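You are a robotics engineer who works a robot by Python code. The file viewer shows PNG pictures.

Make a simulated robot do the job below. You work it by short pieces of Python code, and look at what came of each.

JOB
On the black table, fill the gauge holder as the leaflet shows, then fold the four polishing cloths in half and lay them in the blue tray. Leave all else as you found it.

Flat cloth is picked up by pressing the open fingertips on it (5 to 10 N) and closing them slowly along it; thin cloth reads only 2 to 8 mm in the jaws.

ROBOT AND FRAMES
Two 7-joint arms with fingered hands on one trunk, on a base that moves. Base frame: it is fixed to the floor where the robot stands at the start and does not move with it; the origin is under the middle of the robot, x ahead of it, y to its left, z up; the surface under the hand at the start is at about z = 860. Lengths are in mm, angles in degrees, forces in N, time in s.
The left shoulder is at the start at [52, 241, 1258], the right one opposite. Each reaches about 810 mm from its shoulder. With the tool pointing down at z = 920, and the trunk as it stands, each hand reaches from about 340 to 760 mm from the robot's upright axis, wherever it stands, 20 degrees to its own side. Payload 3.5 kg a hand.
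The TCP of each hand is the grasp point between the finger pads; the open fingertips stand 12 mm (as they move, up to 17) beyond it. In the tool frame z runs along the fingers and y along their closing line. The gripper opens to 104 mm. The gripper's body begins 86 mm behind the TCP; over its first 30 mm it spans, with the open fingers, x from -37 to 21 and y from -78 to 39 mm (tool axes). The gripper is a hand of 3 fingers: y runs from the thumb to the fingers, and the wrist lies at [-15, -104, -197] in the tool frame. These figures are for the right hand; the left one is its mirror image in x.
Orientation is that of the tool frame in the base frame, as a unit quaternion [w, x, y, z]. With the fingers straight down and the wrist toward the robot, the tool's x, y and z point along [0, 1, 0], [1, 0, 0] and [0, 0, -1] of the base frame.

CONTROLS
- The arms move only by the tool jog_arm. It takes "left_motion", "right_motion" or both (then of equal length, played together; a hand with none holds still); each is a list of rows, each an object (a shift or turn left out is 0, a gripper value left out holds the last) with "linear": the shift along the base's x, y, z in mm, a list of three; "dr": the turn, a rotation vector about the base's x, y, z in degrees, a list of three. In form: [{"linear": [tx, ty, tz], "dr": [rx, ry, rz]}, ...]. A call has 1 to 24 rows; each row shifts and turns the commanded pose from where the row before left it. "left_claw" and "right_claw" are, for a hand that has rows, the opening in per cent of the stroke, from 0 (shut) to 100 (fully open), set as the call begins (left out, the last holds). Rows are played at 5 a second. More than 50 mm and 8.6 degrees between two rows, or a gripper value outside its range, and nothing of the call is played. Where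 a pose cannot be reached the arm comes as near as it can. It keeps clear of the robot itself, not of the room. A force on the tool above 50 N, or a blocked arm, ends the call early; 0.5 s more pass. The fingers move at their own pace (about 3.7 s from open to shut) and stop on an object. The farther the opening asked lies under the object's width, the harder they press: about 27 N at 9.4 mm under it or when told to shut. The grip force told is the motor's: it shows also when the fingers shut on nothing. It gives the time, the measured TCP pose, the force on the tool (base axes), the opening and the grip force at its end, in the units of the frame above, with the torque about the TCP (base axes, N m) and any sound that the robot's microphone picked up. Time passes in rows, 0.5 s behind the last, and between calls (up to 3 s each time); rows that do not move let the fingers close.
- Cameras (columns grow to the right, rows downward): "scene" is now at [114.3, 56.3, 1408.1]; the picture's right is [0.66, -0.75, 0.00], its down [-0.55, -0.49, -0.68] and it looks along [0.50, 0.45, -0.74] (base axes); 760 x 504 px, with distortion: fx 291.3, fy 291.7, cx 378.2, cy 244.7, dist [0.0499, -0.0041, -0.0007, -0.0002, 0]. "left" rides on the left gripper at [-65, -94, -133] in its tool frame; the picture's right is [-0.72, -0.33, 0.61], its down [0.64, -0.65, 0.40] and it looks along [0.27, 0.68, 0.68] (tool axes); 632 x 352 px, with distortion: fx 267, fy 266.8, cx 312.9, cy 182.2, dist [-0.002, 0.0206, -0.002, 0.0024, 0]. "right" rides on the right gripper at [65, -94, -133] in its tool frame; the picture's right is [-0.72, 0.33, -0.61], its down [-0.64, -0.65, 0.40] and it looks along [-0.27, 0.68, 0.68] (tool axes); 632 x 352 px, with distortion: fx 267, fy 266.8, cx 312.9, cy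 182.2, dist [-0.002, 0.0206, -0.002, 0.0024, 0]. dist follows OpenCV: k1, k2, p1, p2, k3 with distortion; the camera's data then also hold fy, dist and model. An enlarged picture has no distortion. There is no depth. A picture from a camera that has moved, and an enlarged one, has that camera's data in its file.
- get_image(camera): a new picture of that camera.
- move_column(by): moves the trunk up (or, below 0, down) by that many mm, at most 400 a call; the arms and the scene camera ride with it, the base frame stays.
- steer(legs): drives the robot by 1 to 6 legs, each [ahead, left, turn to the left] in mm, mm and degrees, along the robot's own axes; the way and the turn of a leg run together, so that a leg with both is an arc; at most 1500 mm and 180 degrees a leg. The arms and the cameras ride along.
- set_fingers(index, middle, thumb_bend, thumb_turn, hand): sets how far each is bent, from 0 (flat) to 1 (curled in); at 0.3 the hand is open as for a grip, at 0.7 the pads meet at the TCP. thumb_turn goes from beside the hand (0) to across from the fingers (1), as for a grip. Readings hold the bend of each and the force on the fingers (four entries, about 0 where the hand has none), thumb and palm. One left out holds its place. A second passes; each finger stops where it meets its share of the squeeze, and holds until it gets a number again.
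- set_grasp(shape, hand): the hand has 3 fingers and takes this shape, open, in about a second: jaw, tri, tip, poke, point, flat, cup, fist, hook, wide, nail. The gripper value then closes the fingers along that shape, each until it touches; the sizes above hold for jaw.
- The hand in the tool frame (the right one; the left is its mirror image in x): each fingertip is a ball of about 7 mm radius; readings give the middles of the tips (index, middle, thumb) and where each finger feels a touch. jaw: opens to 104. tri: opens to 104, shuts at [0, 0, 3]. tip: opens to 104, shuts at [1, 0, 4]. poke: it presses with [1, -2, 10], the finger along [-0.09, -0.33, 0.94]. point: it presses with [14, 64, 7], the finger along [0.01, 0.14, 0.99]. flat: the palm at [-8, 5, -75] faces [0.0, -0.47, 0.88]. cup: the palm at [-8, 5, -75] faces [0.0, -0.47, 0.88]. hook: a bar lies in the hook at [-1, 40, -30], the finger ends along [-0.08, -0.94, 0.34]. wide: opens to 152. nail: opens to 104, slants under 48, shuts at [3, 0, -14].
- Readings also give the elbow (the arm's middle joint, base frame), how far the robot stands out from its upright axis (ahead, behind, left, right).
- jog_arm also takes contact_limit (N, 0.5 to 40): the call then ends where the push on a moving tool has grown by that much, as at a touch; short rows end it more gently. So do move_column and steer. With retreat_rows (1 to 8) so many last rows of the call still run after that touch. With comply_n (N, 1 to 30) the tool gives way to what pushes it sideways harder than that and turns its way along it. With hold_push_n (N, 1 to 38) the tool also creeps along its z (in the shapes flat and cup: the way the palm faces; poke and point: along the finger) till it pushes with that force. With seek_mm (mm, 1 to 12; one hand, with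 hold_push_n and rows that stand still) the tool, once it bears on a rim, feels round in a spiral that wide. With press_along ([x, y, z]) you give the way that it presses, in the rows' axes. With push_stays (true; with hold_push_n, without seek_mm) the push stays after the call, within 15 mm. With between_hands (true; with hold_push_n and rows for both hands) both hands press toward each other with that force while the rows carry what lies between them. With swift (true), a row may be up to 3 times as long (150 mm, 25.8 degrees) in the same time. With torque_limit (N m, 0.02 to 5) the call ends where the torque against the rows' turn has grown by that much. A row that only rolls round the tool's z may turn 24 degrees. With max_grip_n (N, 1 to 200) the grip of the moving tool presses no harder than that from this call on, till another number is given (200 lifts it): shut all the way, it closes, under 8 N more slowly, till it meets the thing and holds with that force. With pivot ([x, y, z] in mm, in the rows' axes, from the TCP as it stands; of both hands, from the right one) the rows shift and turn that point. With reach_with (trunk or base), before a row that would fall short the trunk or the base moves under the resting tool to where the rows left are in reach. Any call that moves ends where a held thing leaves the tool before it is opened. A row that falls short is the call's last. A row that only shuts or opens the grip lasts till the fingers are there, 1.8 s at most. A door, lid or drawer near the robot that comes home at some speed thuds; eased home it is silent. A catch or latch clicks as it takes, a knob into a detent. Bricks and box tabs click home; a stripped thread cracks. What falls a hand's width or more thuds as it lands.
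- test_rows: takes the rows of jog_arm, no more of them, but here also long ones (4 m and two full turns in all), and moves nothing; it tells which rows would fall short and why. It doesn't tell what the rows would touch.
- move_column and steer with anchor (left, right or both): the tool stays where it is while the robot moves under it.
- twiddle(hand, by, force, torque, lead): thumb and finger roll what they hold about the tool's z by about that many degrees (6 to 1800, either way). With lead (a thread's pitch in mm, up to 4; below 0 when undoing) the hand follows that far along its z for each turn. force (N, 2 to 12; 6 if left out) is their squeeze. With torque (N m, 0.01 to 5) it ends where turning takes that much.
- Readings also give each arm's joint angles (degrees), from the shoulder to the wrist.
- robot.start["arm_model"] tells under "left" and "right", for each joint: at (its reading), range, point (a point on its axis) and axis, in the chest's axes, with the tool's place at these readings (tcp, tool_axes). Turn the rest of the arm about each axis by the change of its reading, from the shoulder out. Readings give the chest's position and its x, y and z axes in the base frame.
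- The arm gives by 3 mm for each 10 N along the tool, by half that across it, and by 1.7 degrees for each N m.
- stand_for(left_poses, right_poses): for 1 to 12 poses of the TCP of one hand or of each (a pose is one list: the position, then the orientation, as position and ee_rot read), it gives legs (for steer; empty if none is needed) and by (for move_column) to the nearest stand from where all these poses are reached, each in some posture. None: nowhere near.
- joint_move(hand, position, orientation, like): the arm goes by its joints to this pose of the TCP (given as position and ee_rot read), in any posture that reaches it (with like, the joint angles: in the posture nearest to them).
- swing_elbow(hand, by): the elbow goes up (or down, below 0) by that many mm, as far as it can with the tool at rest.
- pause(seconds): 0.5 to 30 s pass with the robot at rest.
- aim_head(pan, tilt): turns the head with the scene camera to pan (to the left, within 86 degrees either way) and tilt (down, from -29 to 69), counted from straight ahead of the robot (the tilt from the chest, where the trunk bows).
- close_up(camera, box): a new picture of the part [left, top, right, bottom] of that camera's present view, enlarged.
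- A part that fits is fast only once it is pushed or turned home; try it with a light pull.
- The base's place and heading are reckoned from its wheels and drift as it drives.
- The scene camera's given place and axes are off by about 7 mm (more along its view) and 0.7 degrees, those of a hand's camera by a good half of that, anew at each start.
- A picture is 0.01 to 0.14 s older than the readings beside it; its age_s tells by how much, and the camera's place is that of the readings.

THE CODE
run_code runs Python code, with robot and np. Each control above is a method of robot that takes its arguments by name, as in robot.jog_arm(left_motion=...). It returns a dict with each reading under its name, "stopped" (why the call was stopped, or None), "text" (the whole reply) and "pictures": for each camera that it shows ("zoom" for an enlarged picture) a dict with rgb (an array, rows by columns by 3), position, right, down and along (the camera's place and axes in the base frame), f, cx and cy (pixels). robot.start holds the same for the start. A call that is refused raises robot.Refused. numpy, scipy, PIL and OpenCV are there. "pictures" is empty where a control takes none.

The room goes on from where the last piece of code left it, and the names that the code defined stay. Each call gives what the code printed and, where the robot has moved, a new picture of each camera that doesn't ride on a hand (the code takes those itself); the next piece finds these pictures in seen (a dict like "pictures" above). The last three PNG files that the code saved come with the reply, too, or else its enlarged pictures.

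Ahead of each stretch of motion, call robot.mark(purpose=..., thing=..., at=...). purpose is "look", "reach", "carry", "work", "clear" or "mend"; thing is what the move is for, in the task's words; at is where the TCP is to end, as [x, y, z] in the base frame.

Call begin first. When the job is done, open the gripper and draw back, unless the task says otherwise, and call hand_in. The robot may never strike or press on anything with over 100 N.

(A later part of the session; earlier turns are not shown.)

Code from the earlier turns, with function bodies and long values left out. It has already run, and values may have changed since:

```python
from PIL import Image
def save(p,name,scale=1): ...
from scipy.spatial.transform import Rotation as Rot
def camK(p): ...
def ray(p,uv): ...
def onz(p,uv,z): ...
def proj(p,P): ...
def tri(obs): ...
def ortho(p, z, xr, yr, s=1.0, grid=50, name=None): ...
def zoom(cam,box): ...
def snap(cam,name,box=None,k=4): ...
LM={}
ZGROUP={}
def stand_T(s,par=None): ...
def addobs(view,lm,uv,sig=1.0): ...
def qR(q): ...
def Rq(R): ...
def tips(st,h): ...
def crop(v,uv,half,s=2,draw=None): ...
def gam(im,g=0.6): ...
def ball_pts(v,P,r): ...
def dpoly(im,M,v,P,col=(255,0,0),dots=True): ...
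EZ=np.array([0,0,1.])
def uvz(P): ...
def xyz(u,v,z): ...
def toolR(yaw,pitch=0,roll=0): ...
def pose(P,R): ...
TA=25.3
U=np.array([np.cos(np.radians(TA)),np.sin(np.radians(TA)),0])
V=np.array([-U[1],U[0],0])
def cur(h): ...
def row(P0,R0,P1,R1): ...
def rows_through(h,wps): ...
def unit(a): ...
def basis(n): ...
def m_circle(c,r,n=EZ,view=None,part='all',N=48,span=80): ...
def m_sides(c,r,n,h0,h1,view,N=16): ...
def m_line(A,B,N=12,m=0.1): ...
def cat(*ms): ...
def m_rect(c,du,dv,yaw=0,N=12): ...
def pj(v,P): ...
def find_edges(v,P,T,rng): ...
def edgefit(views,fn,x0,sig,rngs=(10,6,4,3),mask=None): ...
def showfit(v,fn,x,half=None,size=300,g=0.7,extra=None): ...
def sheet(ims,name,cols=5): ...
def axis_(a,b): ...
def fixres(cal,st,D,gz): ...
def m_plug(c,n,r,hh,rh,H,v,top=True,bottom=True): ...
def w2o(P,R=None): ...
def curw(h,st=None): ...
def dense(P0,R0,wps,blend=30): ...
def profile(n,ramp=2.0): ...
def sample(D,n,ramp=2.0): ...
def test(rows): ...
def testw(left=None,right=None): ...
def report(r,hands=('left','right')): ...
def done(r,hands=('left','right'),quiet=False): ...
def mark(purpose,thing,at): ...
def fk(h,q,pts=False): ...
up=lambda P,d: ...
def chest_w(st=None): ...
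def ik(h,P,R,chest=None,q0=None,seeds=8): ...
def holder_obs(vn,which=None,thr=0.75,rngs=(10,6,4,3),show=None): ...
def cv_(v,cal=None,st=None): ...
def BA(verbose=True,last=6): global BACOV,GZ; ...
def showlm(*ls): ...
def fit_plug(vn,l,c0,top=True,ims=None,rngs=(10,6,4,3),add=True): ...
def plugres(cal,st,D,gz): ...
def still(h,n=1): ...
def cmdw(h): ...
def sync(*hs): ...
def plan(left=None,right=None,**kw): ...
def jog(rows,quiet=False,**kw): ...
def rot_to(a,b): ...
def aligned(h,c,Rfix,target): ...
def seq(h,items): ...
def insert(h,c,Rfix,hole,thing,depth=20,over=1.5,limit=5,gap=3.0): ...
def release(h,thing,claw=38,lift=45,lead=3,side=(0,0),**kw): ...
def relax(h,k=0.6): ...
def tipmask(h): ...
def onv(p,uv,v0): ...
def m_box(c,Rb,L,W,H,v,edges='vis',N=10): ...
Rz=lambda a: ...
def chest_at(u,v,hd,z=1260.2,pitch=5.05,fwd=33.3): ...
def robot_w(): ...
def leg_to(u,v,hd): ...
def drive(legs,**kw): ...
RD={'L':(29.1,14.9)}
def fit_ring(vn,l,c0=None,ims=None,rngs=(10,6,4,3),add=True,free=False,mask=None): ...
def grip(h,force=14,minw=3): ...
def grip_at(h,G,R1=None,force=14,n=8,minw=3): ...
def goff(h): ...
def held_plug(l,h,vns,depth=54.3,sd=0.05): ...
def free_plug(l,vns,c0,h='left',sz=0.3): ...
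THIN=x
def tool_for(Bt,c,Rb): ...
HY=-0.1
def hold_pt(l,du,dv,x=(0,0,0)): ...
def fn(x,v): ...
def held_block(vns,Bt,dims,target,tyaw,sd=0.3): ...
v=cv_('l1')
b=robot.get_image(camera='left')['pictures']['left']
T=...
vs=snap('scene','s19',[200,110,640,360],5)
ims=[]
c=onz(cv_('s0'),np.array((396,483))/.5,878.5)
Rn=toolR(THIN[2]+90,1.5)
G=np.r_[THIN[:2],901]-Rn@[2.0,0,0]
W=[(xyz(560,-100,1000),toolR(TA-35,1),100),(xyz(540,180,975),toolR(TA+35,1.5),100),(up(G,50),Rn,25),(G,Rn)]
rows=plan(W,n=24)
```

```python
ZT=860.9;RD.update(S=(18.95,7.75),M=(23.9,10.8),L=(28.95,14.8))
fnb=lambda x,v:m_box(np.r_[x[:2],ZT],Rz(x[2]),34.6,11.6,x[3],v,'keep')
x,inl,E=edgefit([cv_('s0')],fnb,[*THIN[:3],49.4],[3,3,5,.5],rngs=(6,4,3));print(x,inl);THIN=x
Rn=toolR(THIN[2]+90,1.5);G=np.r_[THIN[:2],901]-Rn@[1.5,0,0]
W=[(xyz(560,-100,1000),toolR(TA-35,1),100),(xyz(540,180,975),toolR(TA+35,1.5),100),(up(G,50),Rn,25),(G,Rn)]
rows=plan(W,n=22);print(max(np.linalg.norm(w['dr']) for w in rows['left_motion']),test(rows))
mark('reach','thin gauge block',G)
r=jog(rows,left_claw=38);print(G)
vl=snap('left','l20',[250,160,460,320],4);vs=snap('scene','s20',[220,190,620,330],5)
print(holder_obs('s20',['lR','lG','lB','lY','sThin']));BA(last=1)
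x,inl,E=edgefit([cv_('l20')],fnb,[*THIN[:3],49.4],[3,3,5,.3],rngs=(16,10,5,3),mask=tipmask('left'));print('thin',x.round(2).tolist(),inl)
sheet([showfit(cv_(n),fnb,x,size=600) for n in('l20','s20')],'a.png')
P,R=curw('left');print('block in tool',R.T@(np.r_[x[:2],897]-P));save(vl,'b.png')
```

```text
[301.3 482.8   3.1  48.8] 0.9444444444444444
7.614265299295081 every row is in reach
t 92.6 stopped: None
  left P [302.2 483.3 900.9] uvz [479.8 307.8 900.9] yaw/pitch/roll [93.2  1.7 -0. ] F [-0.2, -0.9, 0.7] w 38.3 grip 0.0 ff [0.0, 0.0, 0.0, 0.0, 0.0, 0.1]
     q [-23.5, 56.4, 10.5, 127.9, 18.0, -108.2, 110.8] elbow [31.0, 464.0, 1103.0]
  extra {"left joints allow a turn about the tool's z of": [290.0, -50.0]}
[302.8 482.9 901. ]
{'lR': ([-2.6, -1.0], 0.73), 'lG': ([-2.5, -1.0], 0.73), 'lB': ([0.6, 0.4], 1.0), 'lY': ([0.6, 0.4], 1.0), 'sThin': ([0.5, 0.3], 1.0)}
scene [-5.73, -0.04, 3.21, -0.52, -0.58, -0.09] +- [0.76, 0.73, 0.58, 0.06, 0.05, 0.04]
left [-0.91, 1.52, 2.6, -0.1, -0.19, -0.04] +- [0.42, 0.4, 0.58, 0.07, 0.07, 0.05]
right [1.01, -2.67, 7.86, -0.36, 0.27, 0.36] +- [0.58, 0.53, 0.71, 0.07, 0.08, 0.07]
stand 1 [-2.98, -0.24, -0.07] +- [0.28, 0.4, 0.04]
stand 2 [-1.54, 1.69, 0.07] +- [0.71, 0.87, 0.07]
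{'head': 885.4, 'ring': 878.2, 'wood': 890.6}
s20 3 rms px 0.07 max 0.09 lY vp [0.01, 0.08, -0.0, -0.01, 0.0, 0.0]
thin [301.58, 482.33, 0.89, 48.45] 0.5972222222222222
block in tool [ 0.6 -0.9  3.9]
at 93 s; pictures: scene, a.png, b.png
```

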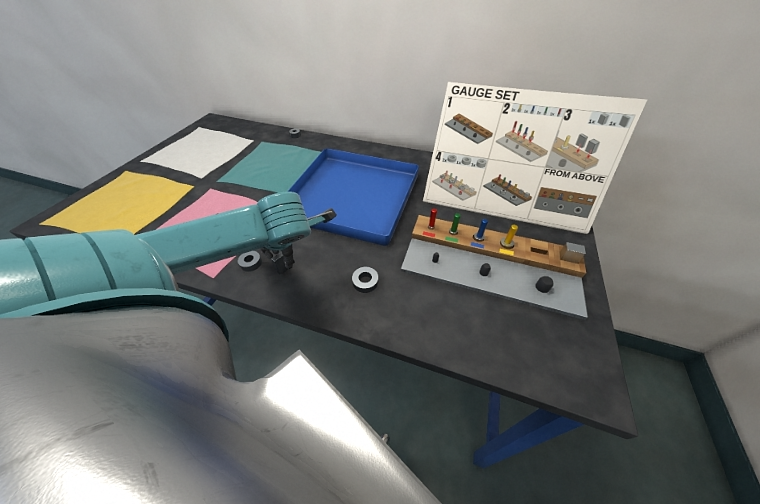

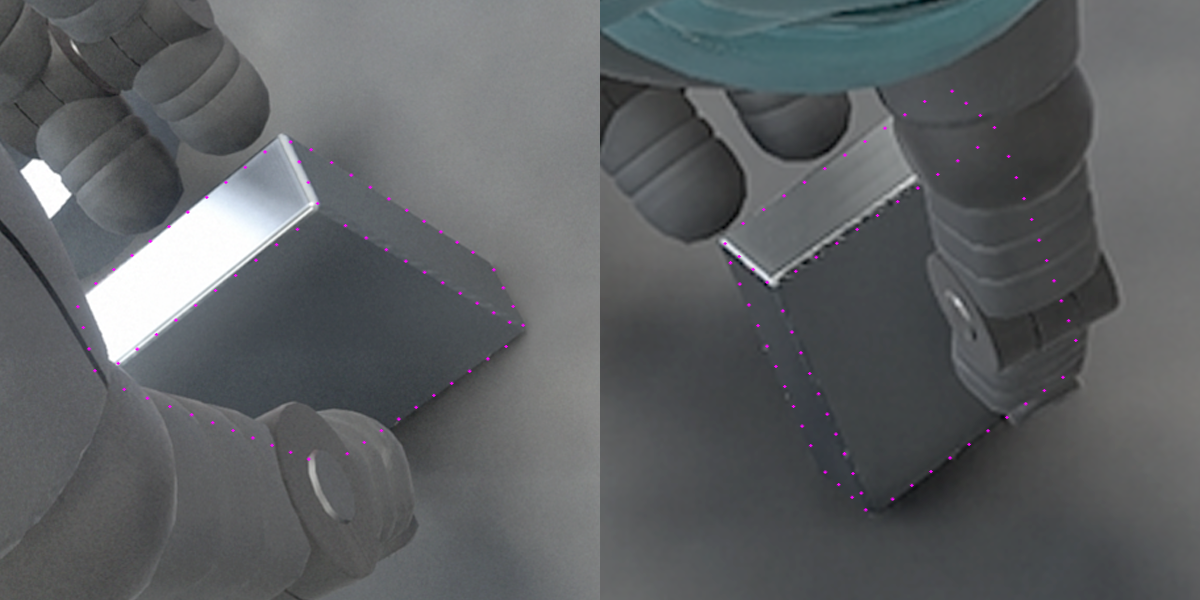

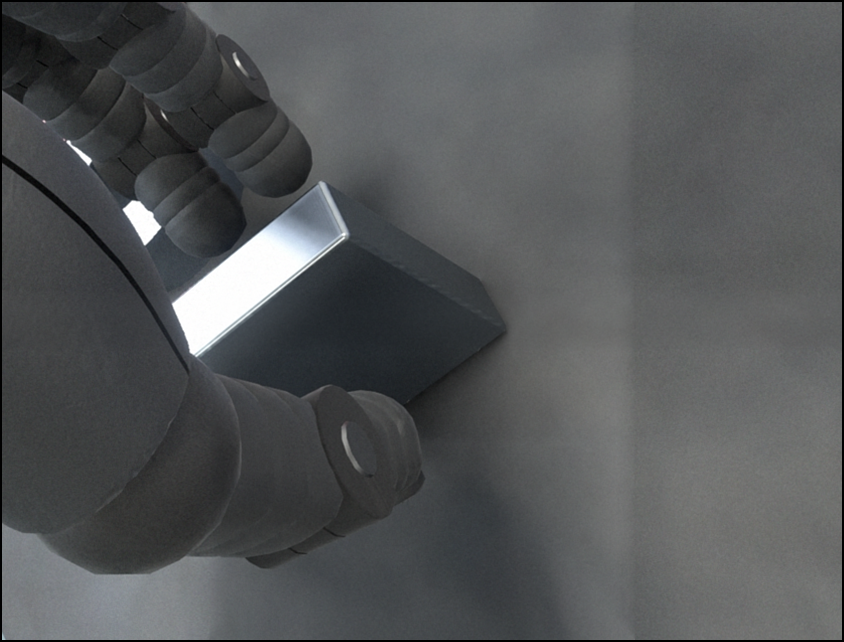

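```python
r=grip('left',15);print(r['left_fingertips'])
vl=snap('left','l21',[250,160,460,320],4)
best=None
for yw in(0,2,4):
  for dy in(-.7,0,.7):
    x,inl,E=edgefit([cv_('l21')],fnb,[301.5,482.6+dy,yw,49.2],[3,3,5,.1],rngs=(6,4,3),mask=tipmask('left'))
    if best is None or inl>best[1]: best=(x,inl)
x,inl=best;print('thin',x.round(2).tolist(),inl)
sheet([showfit(cv_('l21'),fnb,x,size=700)],'a.png')
P,R=curw('left');BT=(R.T@(np.r_[x[:2],ZT]-P),R.T@Rz(x[2]));print(BT[0])
H,R2=tool_for(BT,up(LM['sThin'],7),Rz(TA-90.1))
P,R=cmdw('left')
rows=plan([(up(P,40)+U*5,R,20),(xyz(570,170,965),toolR(TA+30,1.5),60),(xyz(600,-80,990),toolR(TA+5,1.5),70),(up(H,58),R2,25),(H,R2)],n=21,ramp=2.5);print(max(np.linalg.norm(w['linear']) for w in rows['left_motion']),max(np.linalg.norm(w['dr']) for w in rows['left_motion']),test(rows))
```

```text
t 94.3 stopped: None
  left P [301.9 483.1 901. ] uvz [479.4 307.7 901. ] yaw/pitch/roll [93.   1.6 -0. ] F [-0.4, -0.2, 0.5] w 4.1 grip 14.8 ff [8.0, 6.5, 0.1, 0.0, 14.0, 0.0]
     q [-23.5, 56.4, 10.5, 127.9, 18.1, -108.1, 110.8] elbow [31.0, 464.0, 1103.0]
  extra {'left_mean force': [-0.23, -0.65, 0.88], 'left_touch': [[-6.8, 4.0, 4.8], [11.4, 3.9, 5.0], [0.6, -6.6, 3.6]], 'right_mean force': [0.55, 0.32, 0.02], "left joints allow a turn about the tool's z of": [290.0, -50.0]}
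[[-6.1, 9.1, 4.2], [10.9, 9.4, 4.6], [-0.4, -12.0, 3.5]]
thin [300.93, 481.51, 4.2, 50.72] 0.4166666666666667
[ 1.1 -2.6 40. ]
39.8554181236115 6.8716238144157735 every row is in reach
at 94 s; pictures: scene, a.png
```

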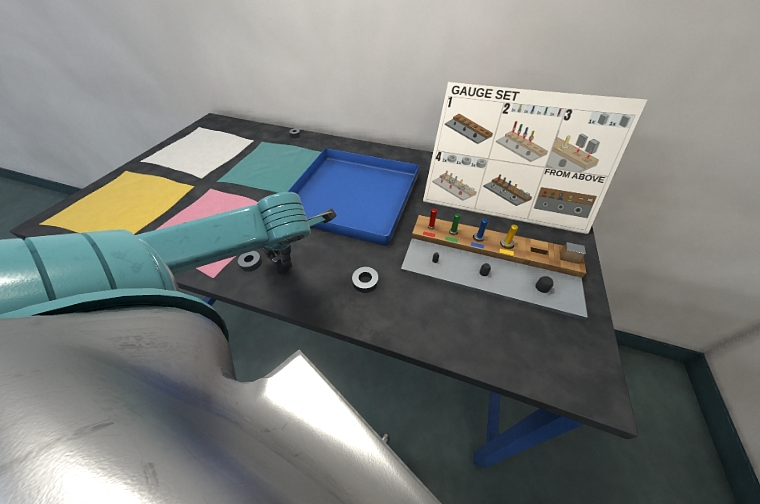

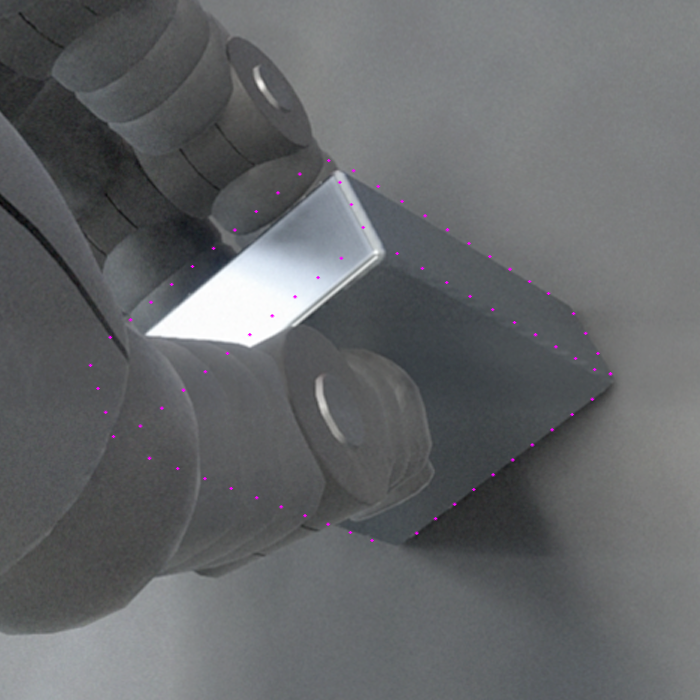

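```python
def held_block(vns,Bt,dims,target,tyaw,sd=0.3,spread=(-1.5,0,1.5),ys=(0,)):
    P,R=curw('left');vs_=[cv_(n) for n in vns];mk=tipmask('left');best=None
    c0=P+R@Bt[0];Rb0=R@Bt[1]
    def geo(x):
        Rb=Rot.from_rotvec(R@np.radians(x[3:])).as_matrix()@Rb0;h=Bt[0][2]-4
        return c0+Rb0[:,2]*h+R@x[:3]-Rb[:,2]*h,Rb
    fn=lambda x,v:m_box(*geo(x),*dims,v,'keep',N=14)
    for dy in ys:
      for rx in spread:
        for ry in(-1.2,0,1.2):
            x,inl,E=edgefit(vs_,fn,[0,dy,0,rx,ry,0],[1,1,sd,2,2,2],rngs=(7,5,3,3),mask=mk)
            if best is None or inl>best[1]: best=(x,inl)
    x,inl=best;c,Rb=geo(x);Rfix=Rz(tyaw)@Rb.T
    print(x.round(2).tolist(),round(inl,2),'to slot uvz',uvz(target-c).round(2).tolist(),'turn needed uvz',uvz(np.degrees(Rot.from_matrix(Rfix).as_rotvec())).round(2).tolist())
    global BTn
    BTn=(R.T@(c-P),R.T@Rb);print('in tool',BTn[0],np.degrees(Rot.from_matrix(BTn[1]@np.array([[-1,0,0],[0,1,0],[0,0,-1.]])).as_rotvec()))
    return c,Rfix,[showfit(v,fn,x,size=600,extra=m_rect(target,dims[1]+2.3,dims[0]+2.3,HY)[0]) for v in vs_]
BT=(R.T@(np.r_[301.2,482.0,ZT+0.3]-P),R.T@Rz(3))
c,Rfix,ims=held_block(['l21'],BT,(34.6,11.6,49.2),LM['sThin'],3,sd=0.1,spread=(-4,-2,0,2,4),ys=(-1.5,-.5,.5));sheet(ims,'a.png')
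```

```text
[-0.18, -1.37, 0.0, -0.59, -0.84, 0.6] 0.53 to slot uvz [209.05, -549.37, 29.39] turn needed uvz [-0.32, 1.06, 0.72]
in tool [ 0.8 -2.8 39.8] [ 0.9 -0.8  0.7]
at 94 s; pictures: a.png
```

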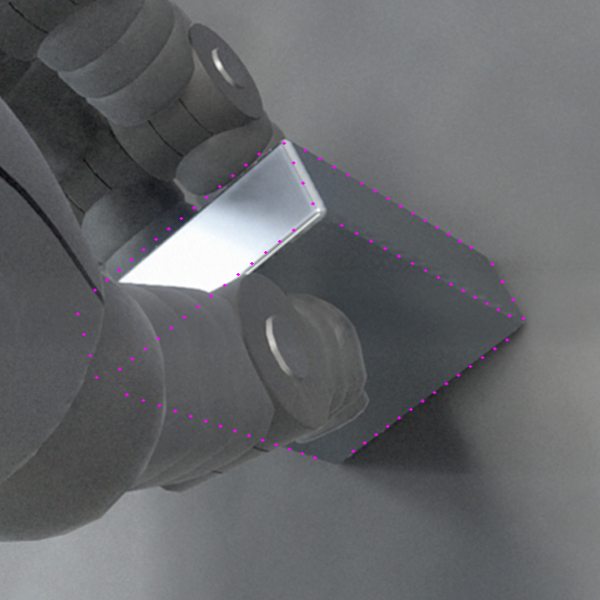

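```python
BT=BTn
H,R2=tool_for(BT,up(LM['sThin'],7),Rz(TA-90.1))
P,R=cmdw('left')
rows=plan([(up(P,40)+U*5,R,20),(xyz(570,170,965),toolR(TA+30,1.5),60),(xyz(600,-80,990),toolR(TA+5,1.5),70),(up(H,58),R2,25),(H,R2)],n=21,ramp=2.5);print(test(rows))
mark('carry','thin gauge block',H-[0,0,25])
r=jog(rows);print(H,r['left_fingertips'])
vl=snap('left','l22',[230,60,560,340],4);vs=snap('scene','s22',[410,190,620,330],5)
save(vl,'b.png',0.8);save(vs,'c.png')
```

```text
every row is in reach
t 98.9 stopped: None
  left P [727.2  73.2 936.6] uvz [ 688.8 -244.6  936.6] yaw/pitch/roll [25.6  1.   0.9] F [0.5, -1.3, -0.5] w 4.0 grip 14.9 ff [8.9, 6.0, 0.1, 0.0, 14.9, 0.0]
     q [76.3, -8.3, -65.4, 24.6, 23.4, -64.7, 64.3] elbow [374.0, 148.0, 1177.0]
  extra {'left_touch': [[-6.1, 5.4, 3.7], [9.3, 4.6, 5.0], [0.6, -7.1, 2.9]], "left joints allow a turn about the tool's z of": [60.0, 0.0]}
[727.5  73.8 937.4] [[-6.1, 9.1, 4.2], [10.9, 9.4, 4.6], [-0.4, -12.0, 3.5]]
at 99 s; pictures: scene, b.png, c.png
```

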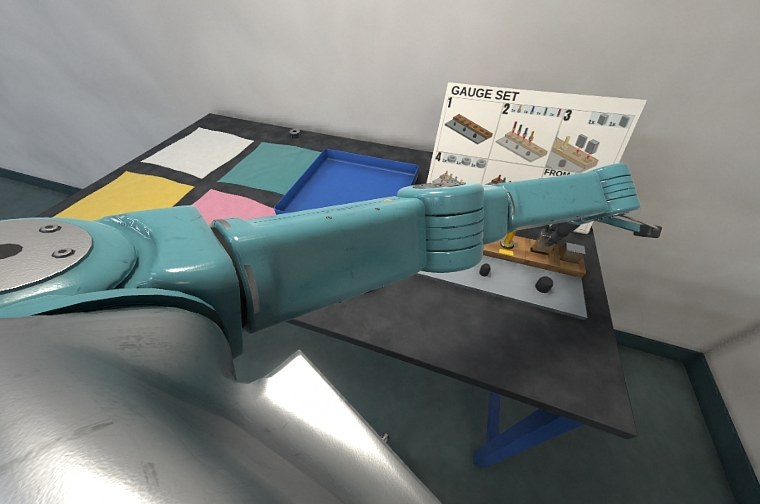

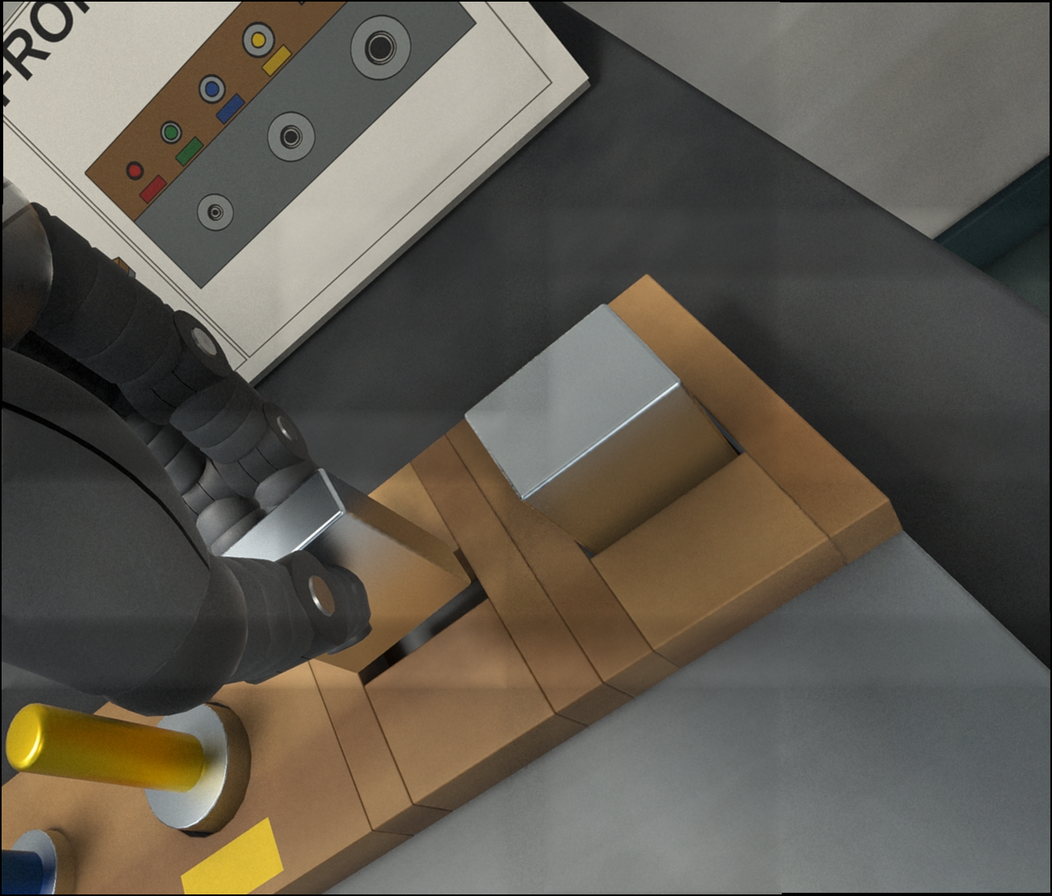

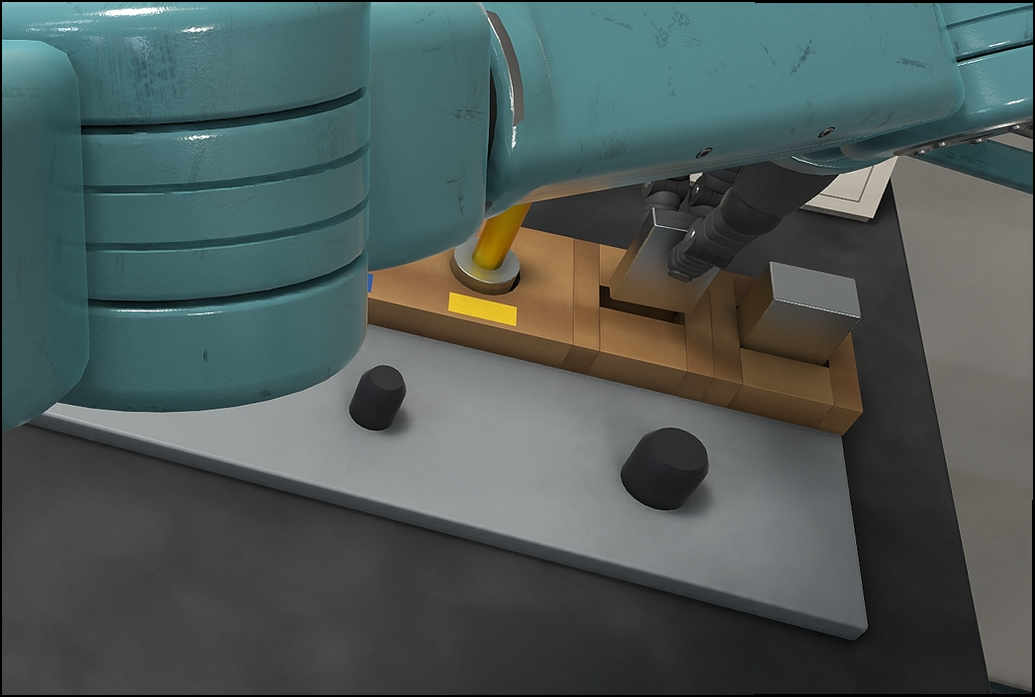

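```python
zw=GZ['wood'];print(holder_obs('s22',['lY']));ims=[]
def slot_obs(vn):
    v=cv_(vn)
    def fn(x,v):
        h=lambda du,dv:hold_pt('sThin',du,dv,np.r_[x,0])
        return cat(m_line(h(-7,-18.5),h(-7,18.5),16),m_line(h(-7,-18.5),h(3,-18.5),6),m_line(h(-35,-90),h(35,-90),12),m_line(h(35,-90),h(35,-78),4),m_line(h(-13,-78),h(-13,-42),8),m_line(h(-13,-78.5),h(0,-78.5),4)) if vn[0]=='l' else cat(m_line(h(-7,-18.5),h(-7,18.5),16),m_line(h(-7,18.5),h(5,18.5),6),m_line(h(-35,-90),h(5,-90),10),m_line(h(-13,-78),h(-13,-42),8))
    xo,inl,E=edgefit([v],fn,[0,0],[3,3],rngs=(6,4,3));print(vn,xo.round(2).tolist(),inl);ims.append(showfit(v,fn,xo,size=600))
    addobs(vn,'sThin',pj(v,hold_pt('sThin',0,0,np.r_[xo,0])),0.7)
slot_obs('l22');slot_obs('s22');BA(last=2)
held_block(['l22'],BT,(34.6,11.6,49.2),LM['sThin'],TA-90.1,sd=0.1,ys=(-.7,0,.7))
c,Rfix,im2=held_block(['l22','s22'],BT,(34.6,11.6,49.2),LM['sThin'],TA-90.1,ys=(-.7,0,.7))
sheet(ims+im2,'a.png',2)
P1,R1=aligned('left',c,Rfix,up(LM['sThin'],-20));print(testw([(up(P1,20),R1),(P1,R1)]))
```

```text
{'lY': ([0.3, 0.2], 1.0)}
l22 [-0.14, -0.21] 0.58
s22 [-0.16, 0.18] 1.0
scene [-5.7, -0.04, 3.21, -0.52, -0.58, -0.09] +- [0.75, 0.73, 0.58, 0.06, 0.05, 0.04]
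left [-0.9, 1.49, 2.64, -0.09, -0.19, -0.04] +- [0.42, 0.39, 0.56, 0.07, 0.07, 0.05]
right [1.03, -2.67, 7.9, -0.36, 0.27, 0.36] +- [0.58, 0.53, 0.7, 0.07, 0.07, 0.07]
stand 1 [-2.97, -0.25, -0.07] +- [0.27, 0.4, 0.04]
stand 2 [-1.48, 1.64, 0.07] +- [0.49, 0.84, 0.07]
{'head': 885.4, 'ring': 878.2, 'wood': 890.5}
l22 1 rms px 0.05 max 0.05 sThin vp [-0.07, -0.02, 0.02, 0.0, -0.0, 0.0]
s22 2 rms px 0.22 max 0.23 sThin vp [0.03, 0.04, -0.02, -0.01, 0.01, 0.0]
[-1.1, 0.16, 0.02, -0.29, 0.65, -2.48] 0.64 to slot uvz [-0.0, 1.01, -6.26] turn needed uvz [-0.71, 0.45, -2.19]
in tool [ 0.1 -2.4 39.8] [ 0.6 -0.2 -1.7]
[-0.97, 0.39, 0.37, -0.17, 0.47, -2.47] 0.67 to slot uvz [-0.17, 0.99, -5.91] turn needed uvz [-0.53, 0.33, -2.17]
in tool [ 0.1 -2.3 40.2] [ 0.7 -0.4 -1.7]
every row is in reach
at 99 s; pictures: scene, a.png
```

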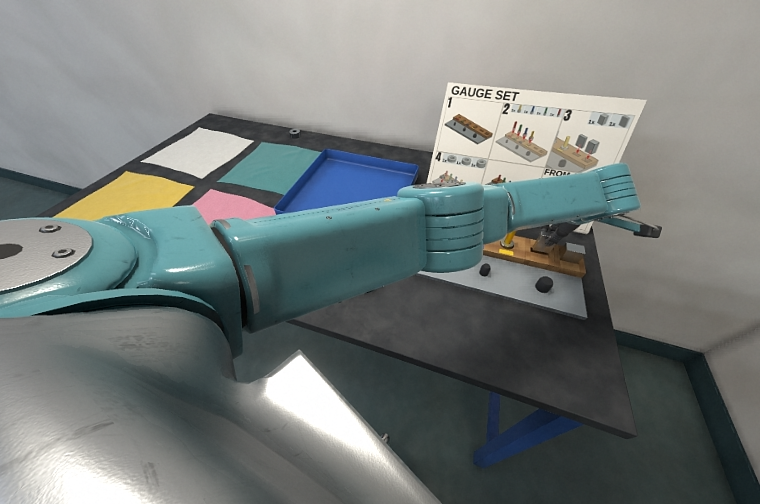

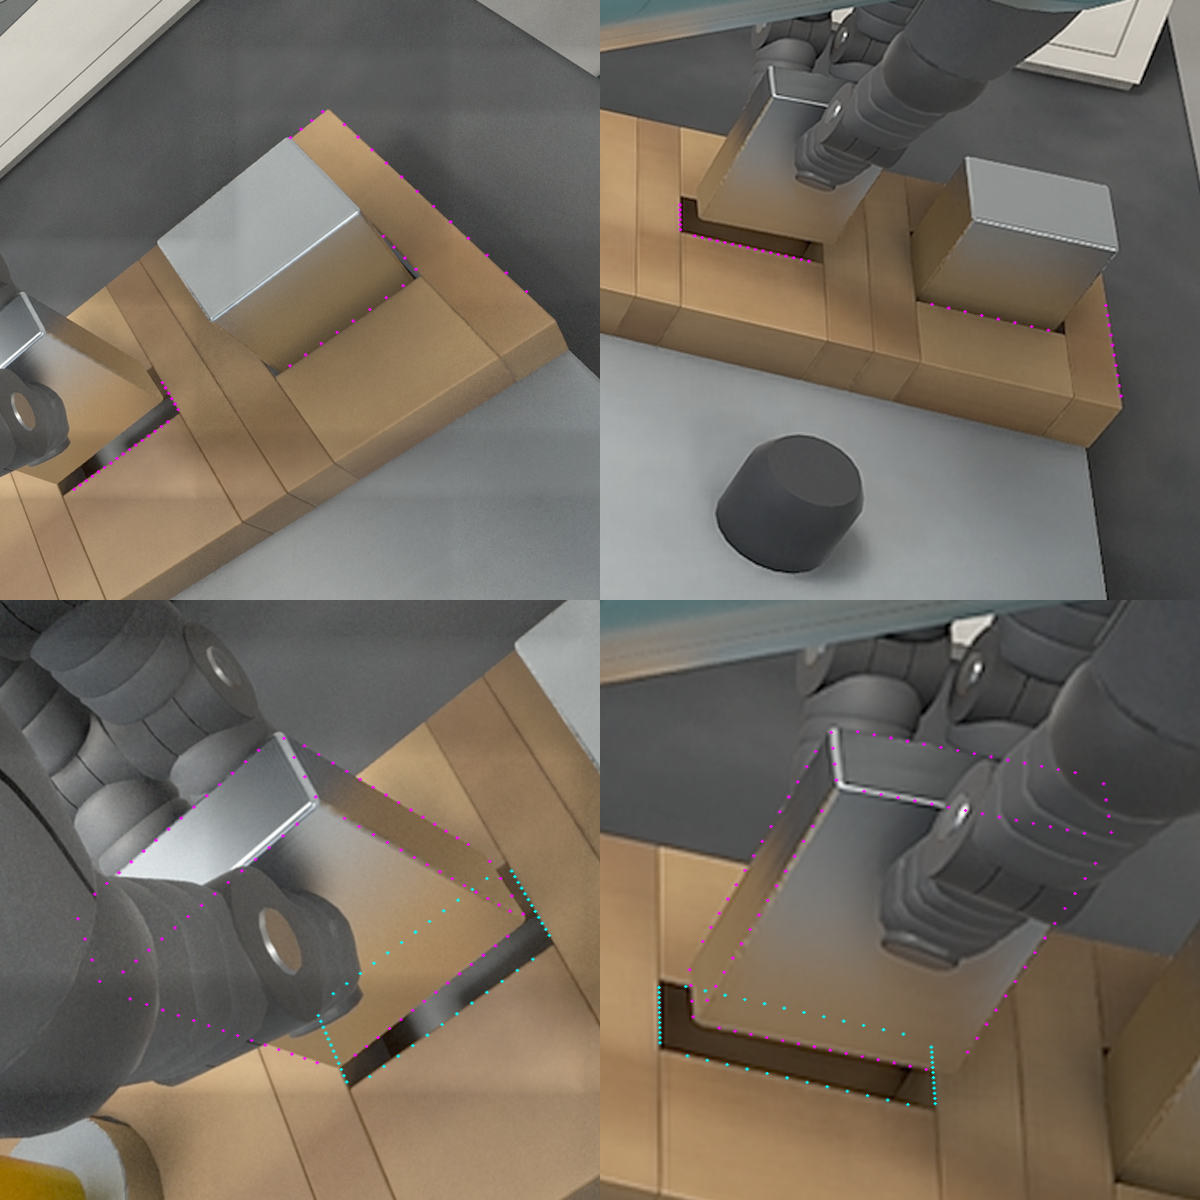

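```python
r=insert('left',c,Rfix,LM['sThin'],'thin gauge block',depth=18,over=2)
a=zoom('left',[250,160,460,300]);b=zoom('scene',[490,210,610,290])
```

```text
expected end z 912.6813345252895
t 100.7 stopped: stopped in row 6 (left hand): the force on the tool changed by as much as was asked; the commanded pose now lies on the row's line, as far along as the tool got
  left P [727.1  75.3 929.7] uvz [ 689.5 -242.7  929.7] yaw/pitch/roll [24.   0.7  0.2] F [-0.4, -0.2, -1.4] w 3.4 grip 15.1 ff [9.2, 5.7, 0.0, 0.0, 14.9, 0.0]
     q [76.9, -5.6, -73.2, 27.7, 31.1, -63.1, 65.3] elbow [376.0, 161.0, 1174.0]
  extra {'left_touch': [[-6.6, 5.1, 3.9], [11.0, 3.9, 5.0], [-0.4, -7.3, 2.3]], "left joints allow a turn about the tool's z of": [50.0, 0.0], 'stopped in row 6 (left hand)': "the force on the tool changed by as much as was asked; the commanded pose now lies on the row's line, as far along as the tool got"}
   sync left [ -0.   -0.3 -18.3]
at 101 s; pictures: scene, 519_zoom.png, 520_zoom.png
```

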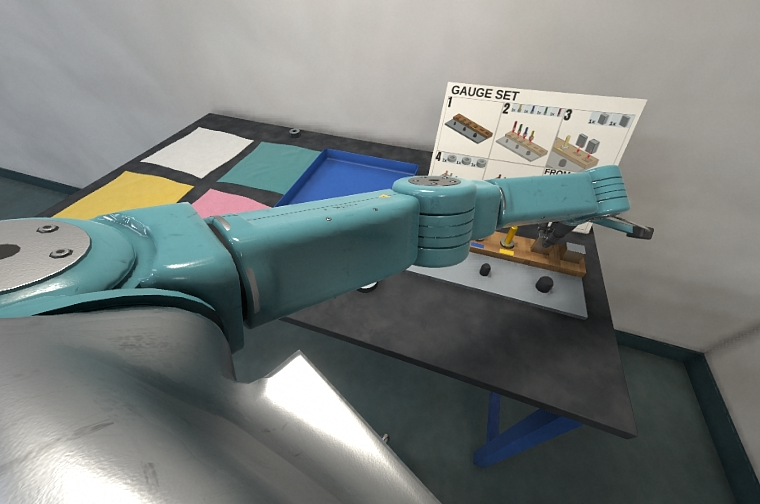

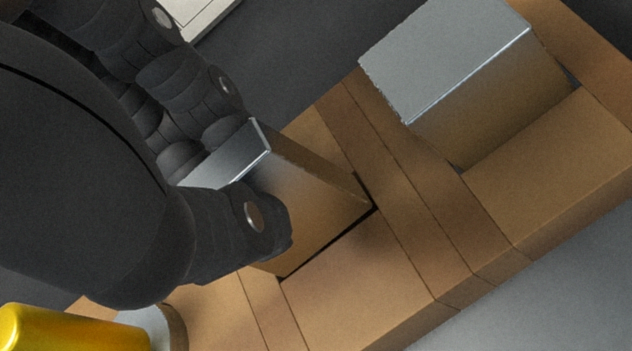

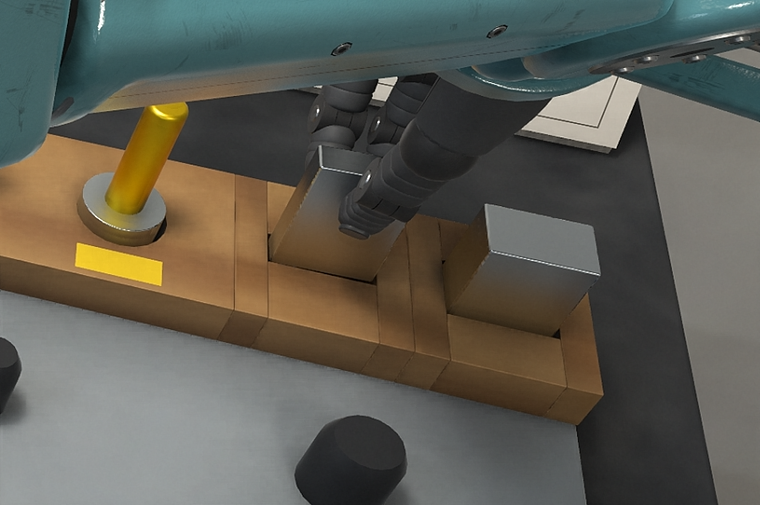

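```python
BT=BTn
vl=snap('left','l23',[230,60,560,340],4);vs=snap('scene','s23',[480,200,620,300],5);ims=[]
print(holder_obs('s23',['lY']));slot_obs('l23');slot_obs('s23');BA(False)
c,Rfix,im2=held_block(['l23','s23'],BT,(34.6,11.6,49.2),LM['sThin'],TA-90.1,ys=(-.7,0,.7))
v=cv_('l23');im,M=crop(v,pj(v,LM['sThin']),150,3.5);Image.fromarray(gam(im,0.7)).save('b.png')
sheet(im2,'a.png',2)
```

```text
{'lY': ([0.3, 0.0], 1.0)}
l23 [-0.35, -0.31] 0.76
s23 [-0.29, -0.05] 1.0
[0.16, 0.23, 0.51, 0.73, -0.82, 0.13] 0.57 to slot uvz [-0.55, -0.23, 1.47] turn needed uvz [1.01, -0.77, -0.39]
in tool [-0.3 -2.5 40.6] [ 1.5 -1.2 -1.6]
at 101 s; pictures: b.png, a.png
```

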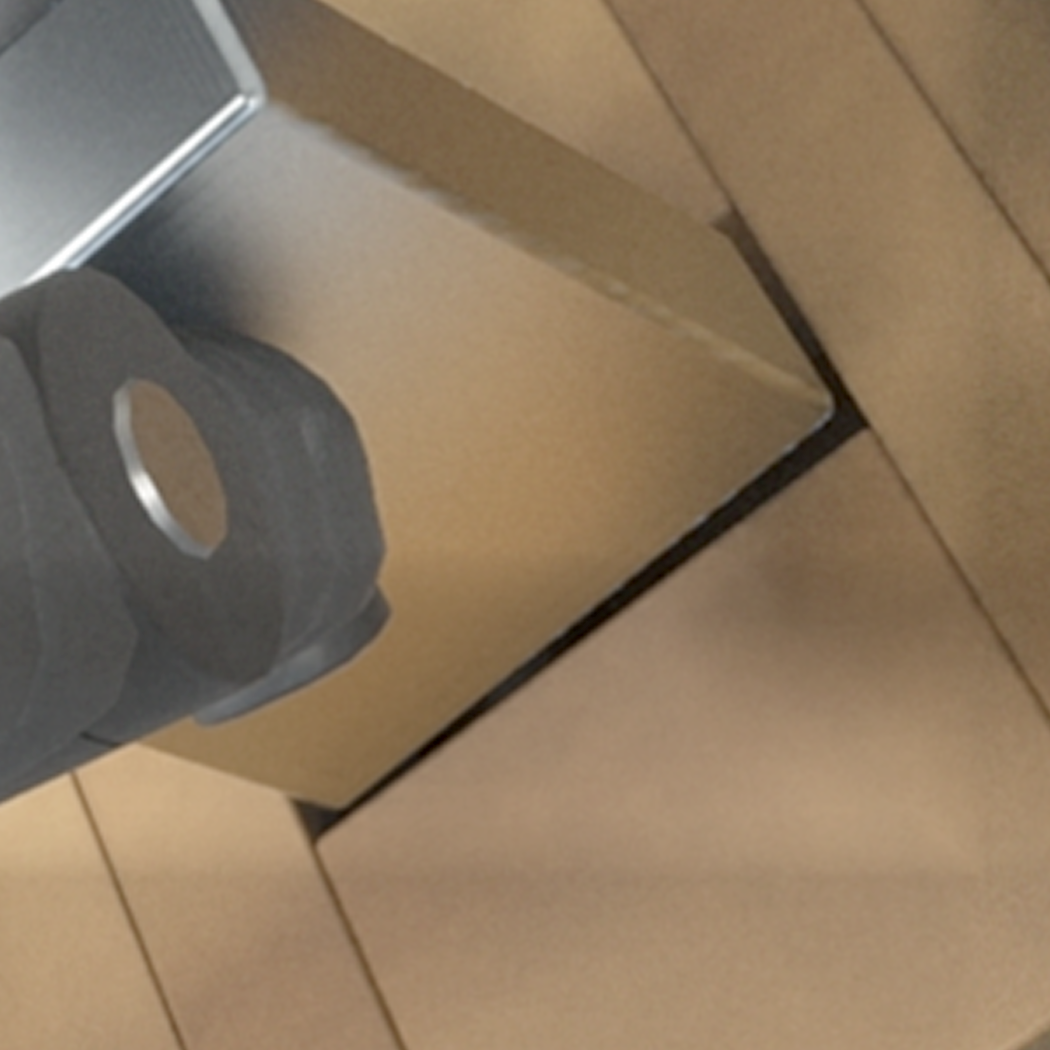

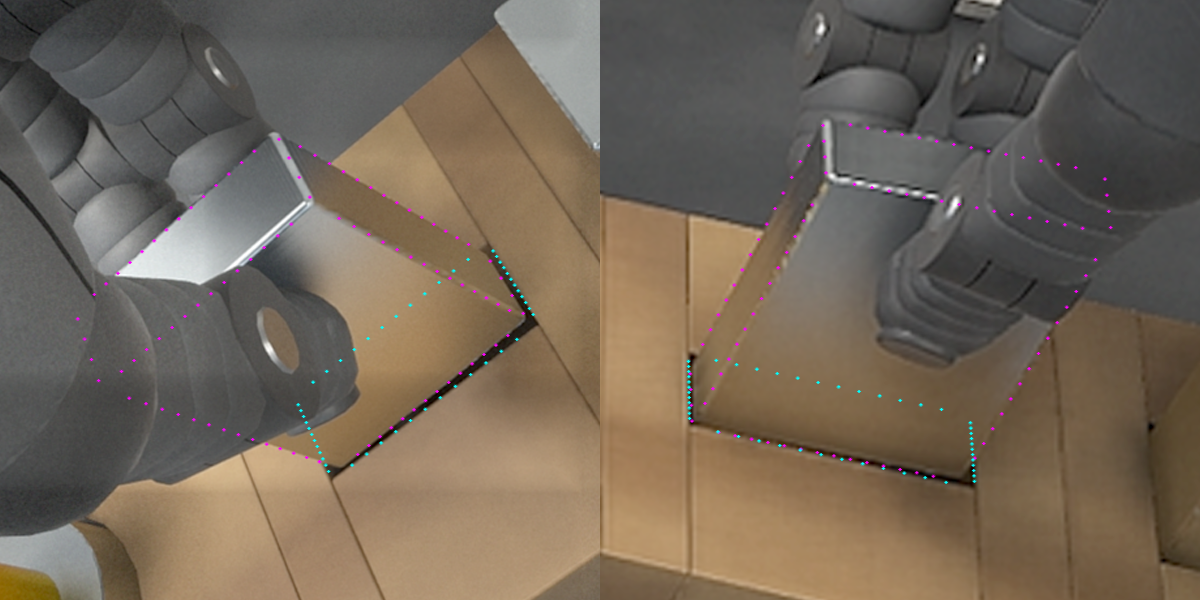

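```python
Rf=Rot.from_rotvec(np.radians(0.5*U-0.4*V-0.7*EZ)).as_matrix()
P1,R1=aligned('left',c,Rf,c-0.65*U-0.2*V)
it=[(P1,R1)]+[(up(P1,-d),R1) for d in(1.5,4,8,12,15,17,18.5)]
mark('carry','thin gauge block',it[-1][0])
r=jog(seq('left',it),contact_limit=6)
a=zoom('left',[250,160,460,300])
```

```text
t 102.5 stopped: None
  left P [727.   74.6 913.2] uvz [ 689.1 -243.2  913.2] yaw/pitch/roll [22.9  1.1  0.8] F [-0.5, 0.0, 0.2] w 3.4 grip 14.9 ff [9.1, 6.0, 0.0, 0.0, 15.1, 0.0]
     q [76.1, -8.6, -73.3, 21.3, 30.5, -58.8, 63.5] elbow [372.0, 146.0, 1171.0]
  extra {'left_touch': [[-5.8, 4.4, 3.6], [10.9, 3.7, 5.3], [0.1, -7.1, 2.1]], "left joints allow a turn about the tool's z of": [50.0, 0.0]}
at 102 s; pictures: scene, 538_zoom.png
```

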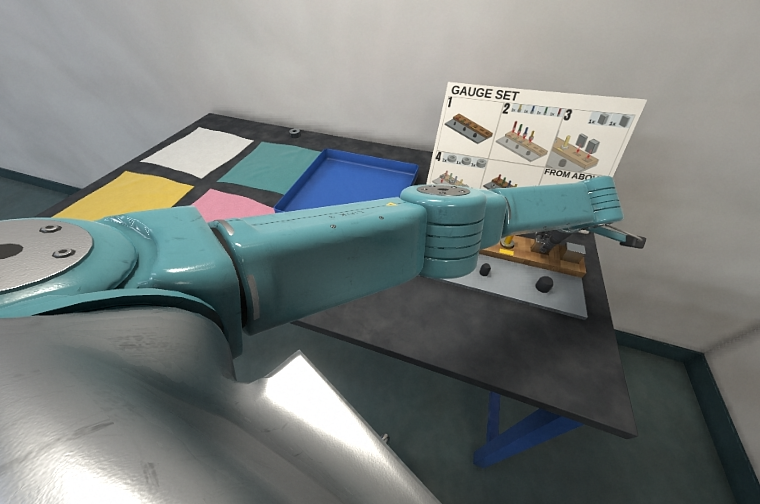

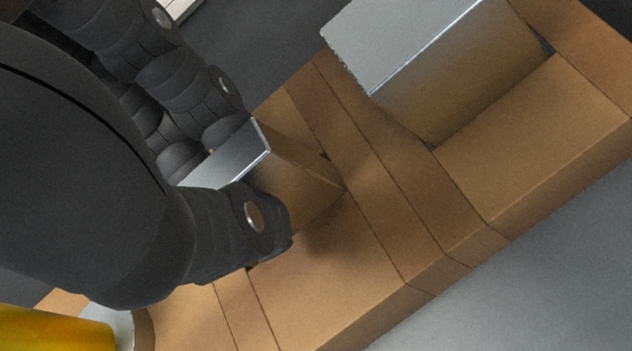

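```python
r=release('left','thin gauge block',claw=32,lift=60)
Rl=toolR(TA-45,0.8);G=np.r_[LM['ringL'][:2],876]-Rl@[1.2,0.3,0]
W=[(xyz(620,-170,980),toolR(TA-12,1),40),(xyz(540,20,950),toolR(TA-38,1),50),(up(G,42),Rl,20),(G,Rl)]
rows=plan(W,step=38);print(len(rows['left_motion']),test(rows))
mark('reach','large ring gauge',G)
r=jog(rows,left_claw=74);print(G,r['left_fingertips'])
vl=snap('left','l24',[230,130,460,350],4);vs=snap('scene','s24',[400,190,620,330],5)
print(holder_obs('s24',['lR','lG','lB','lY'],rngs=(4,3,3)))
ims=[];c=fit_ring('l24','L',ims=ims,rngs=(16,10,5,3),mask=tipmask('left'));BA(last=2);sheet(ims,'c.png')
P,R=curw('left');print('ring in tool',R.T@(c-P),R.T@(LM['ringL']-P));save(vl,'a.png');save(vs,'b.png')
```

```text
t 105.3 stopped: None
  left P [726.9  74.6 973.7] uvz [ 689.1 -243.1  973.7] yaw/pitch/roll [22.9  1.1  0.9] F [-0.3, -0.9, 0.6] w 31.7 grip 0.2 ff [0.0, 0.0, 0.1, 0.0, 0.1, 0.0]
     q [82.3, -1.2, -80.2, 37.2, 39.2, -68.9, 67.1] elbow [385.0, 184.0, 1197.0]
  extra {"left joints allow a turn about the tool's z of": [60.0, -10.0]}
14 every row is in reach
t 108.5 stopped: None
  left P [404.  319.2 876.7] uvz [501.7 115.9 876.7] yaw/pitch/roll [-19.9   0.5   0.3] F [-0.6, -0.9, 0.8] w 77.9 grip 0.0 ff [0.0, 0.0, 0.0, 0.0, 0.0, 0.0]
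     q [56.5, 85.0, -91.2, 122.8, 31.3, -28.3, 47.8] elbow [125.0, 510.0, 1225.0]
  extra {"left joints allow a turn about the tool's z of": [0.0, -130.0]}
[404.  318.6 876. ] [[-6.0, 46.0, 4.6], [11.1, 45.4, 4.3], [1.0, -46.2, 3.3]]
{'lR': ([0.2, 0.2], 1.0), 'lG': ([0.2, 0.2], 1.0), 'lB': ([0.3, 0.2], 1.0), 'lY': ([0.4, 0.2], 1.0)}
l24 ringL [404.88, 320.2, 28.99, 14.81] 0.86
scene [-5.75, -0.14, 3.23, -0.53, -0.57, -0.07] +- [0.73, 0.71, 0.58, 0.06, 0.05, 0.03]
left [-0.87, 1.44, 2.73, -0.09, -0.18, -0.03] +- [0.41, 0.39, 0.54, 0.06, 0.07, 0.05]
right [1.02, -2.68, 7.94, -0.38, 0.28, 0.37] +- [0.58, 0.53, 0.69, 0.07, 0.07, 0.07]
stand 1 [-2.95, -0.3, -0.07] +- [0.26, 0.39, 0.04]
stand 2 [-1.37, 1.21, 0.1] +- [0.39, 0.61, 0.06]
{'head': 885.3, 'ring': 878.2, 'wood': 890.4}
l24 1 rms px 0.07 max 0.07 ringL vp [0.13, -0.08, 0.01, 0.0, 0.0, -0.0]
s24 4 rms px 0.08 max 0.12 lY vp [0.0, 0.03, 0.0, -0.0, 0.0, 0.0]
ring in tool [ 1.5  0.5 -1.4] [ 1.   0.5 -1.5]
at 108 s; pictures: scene, c.png, a.png, b.png
```

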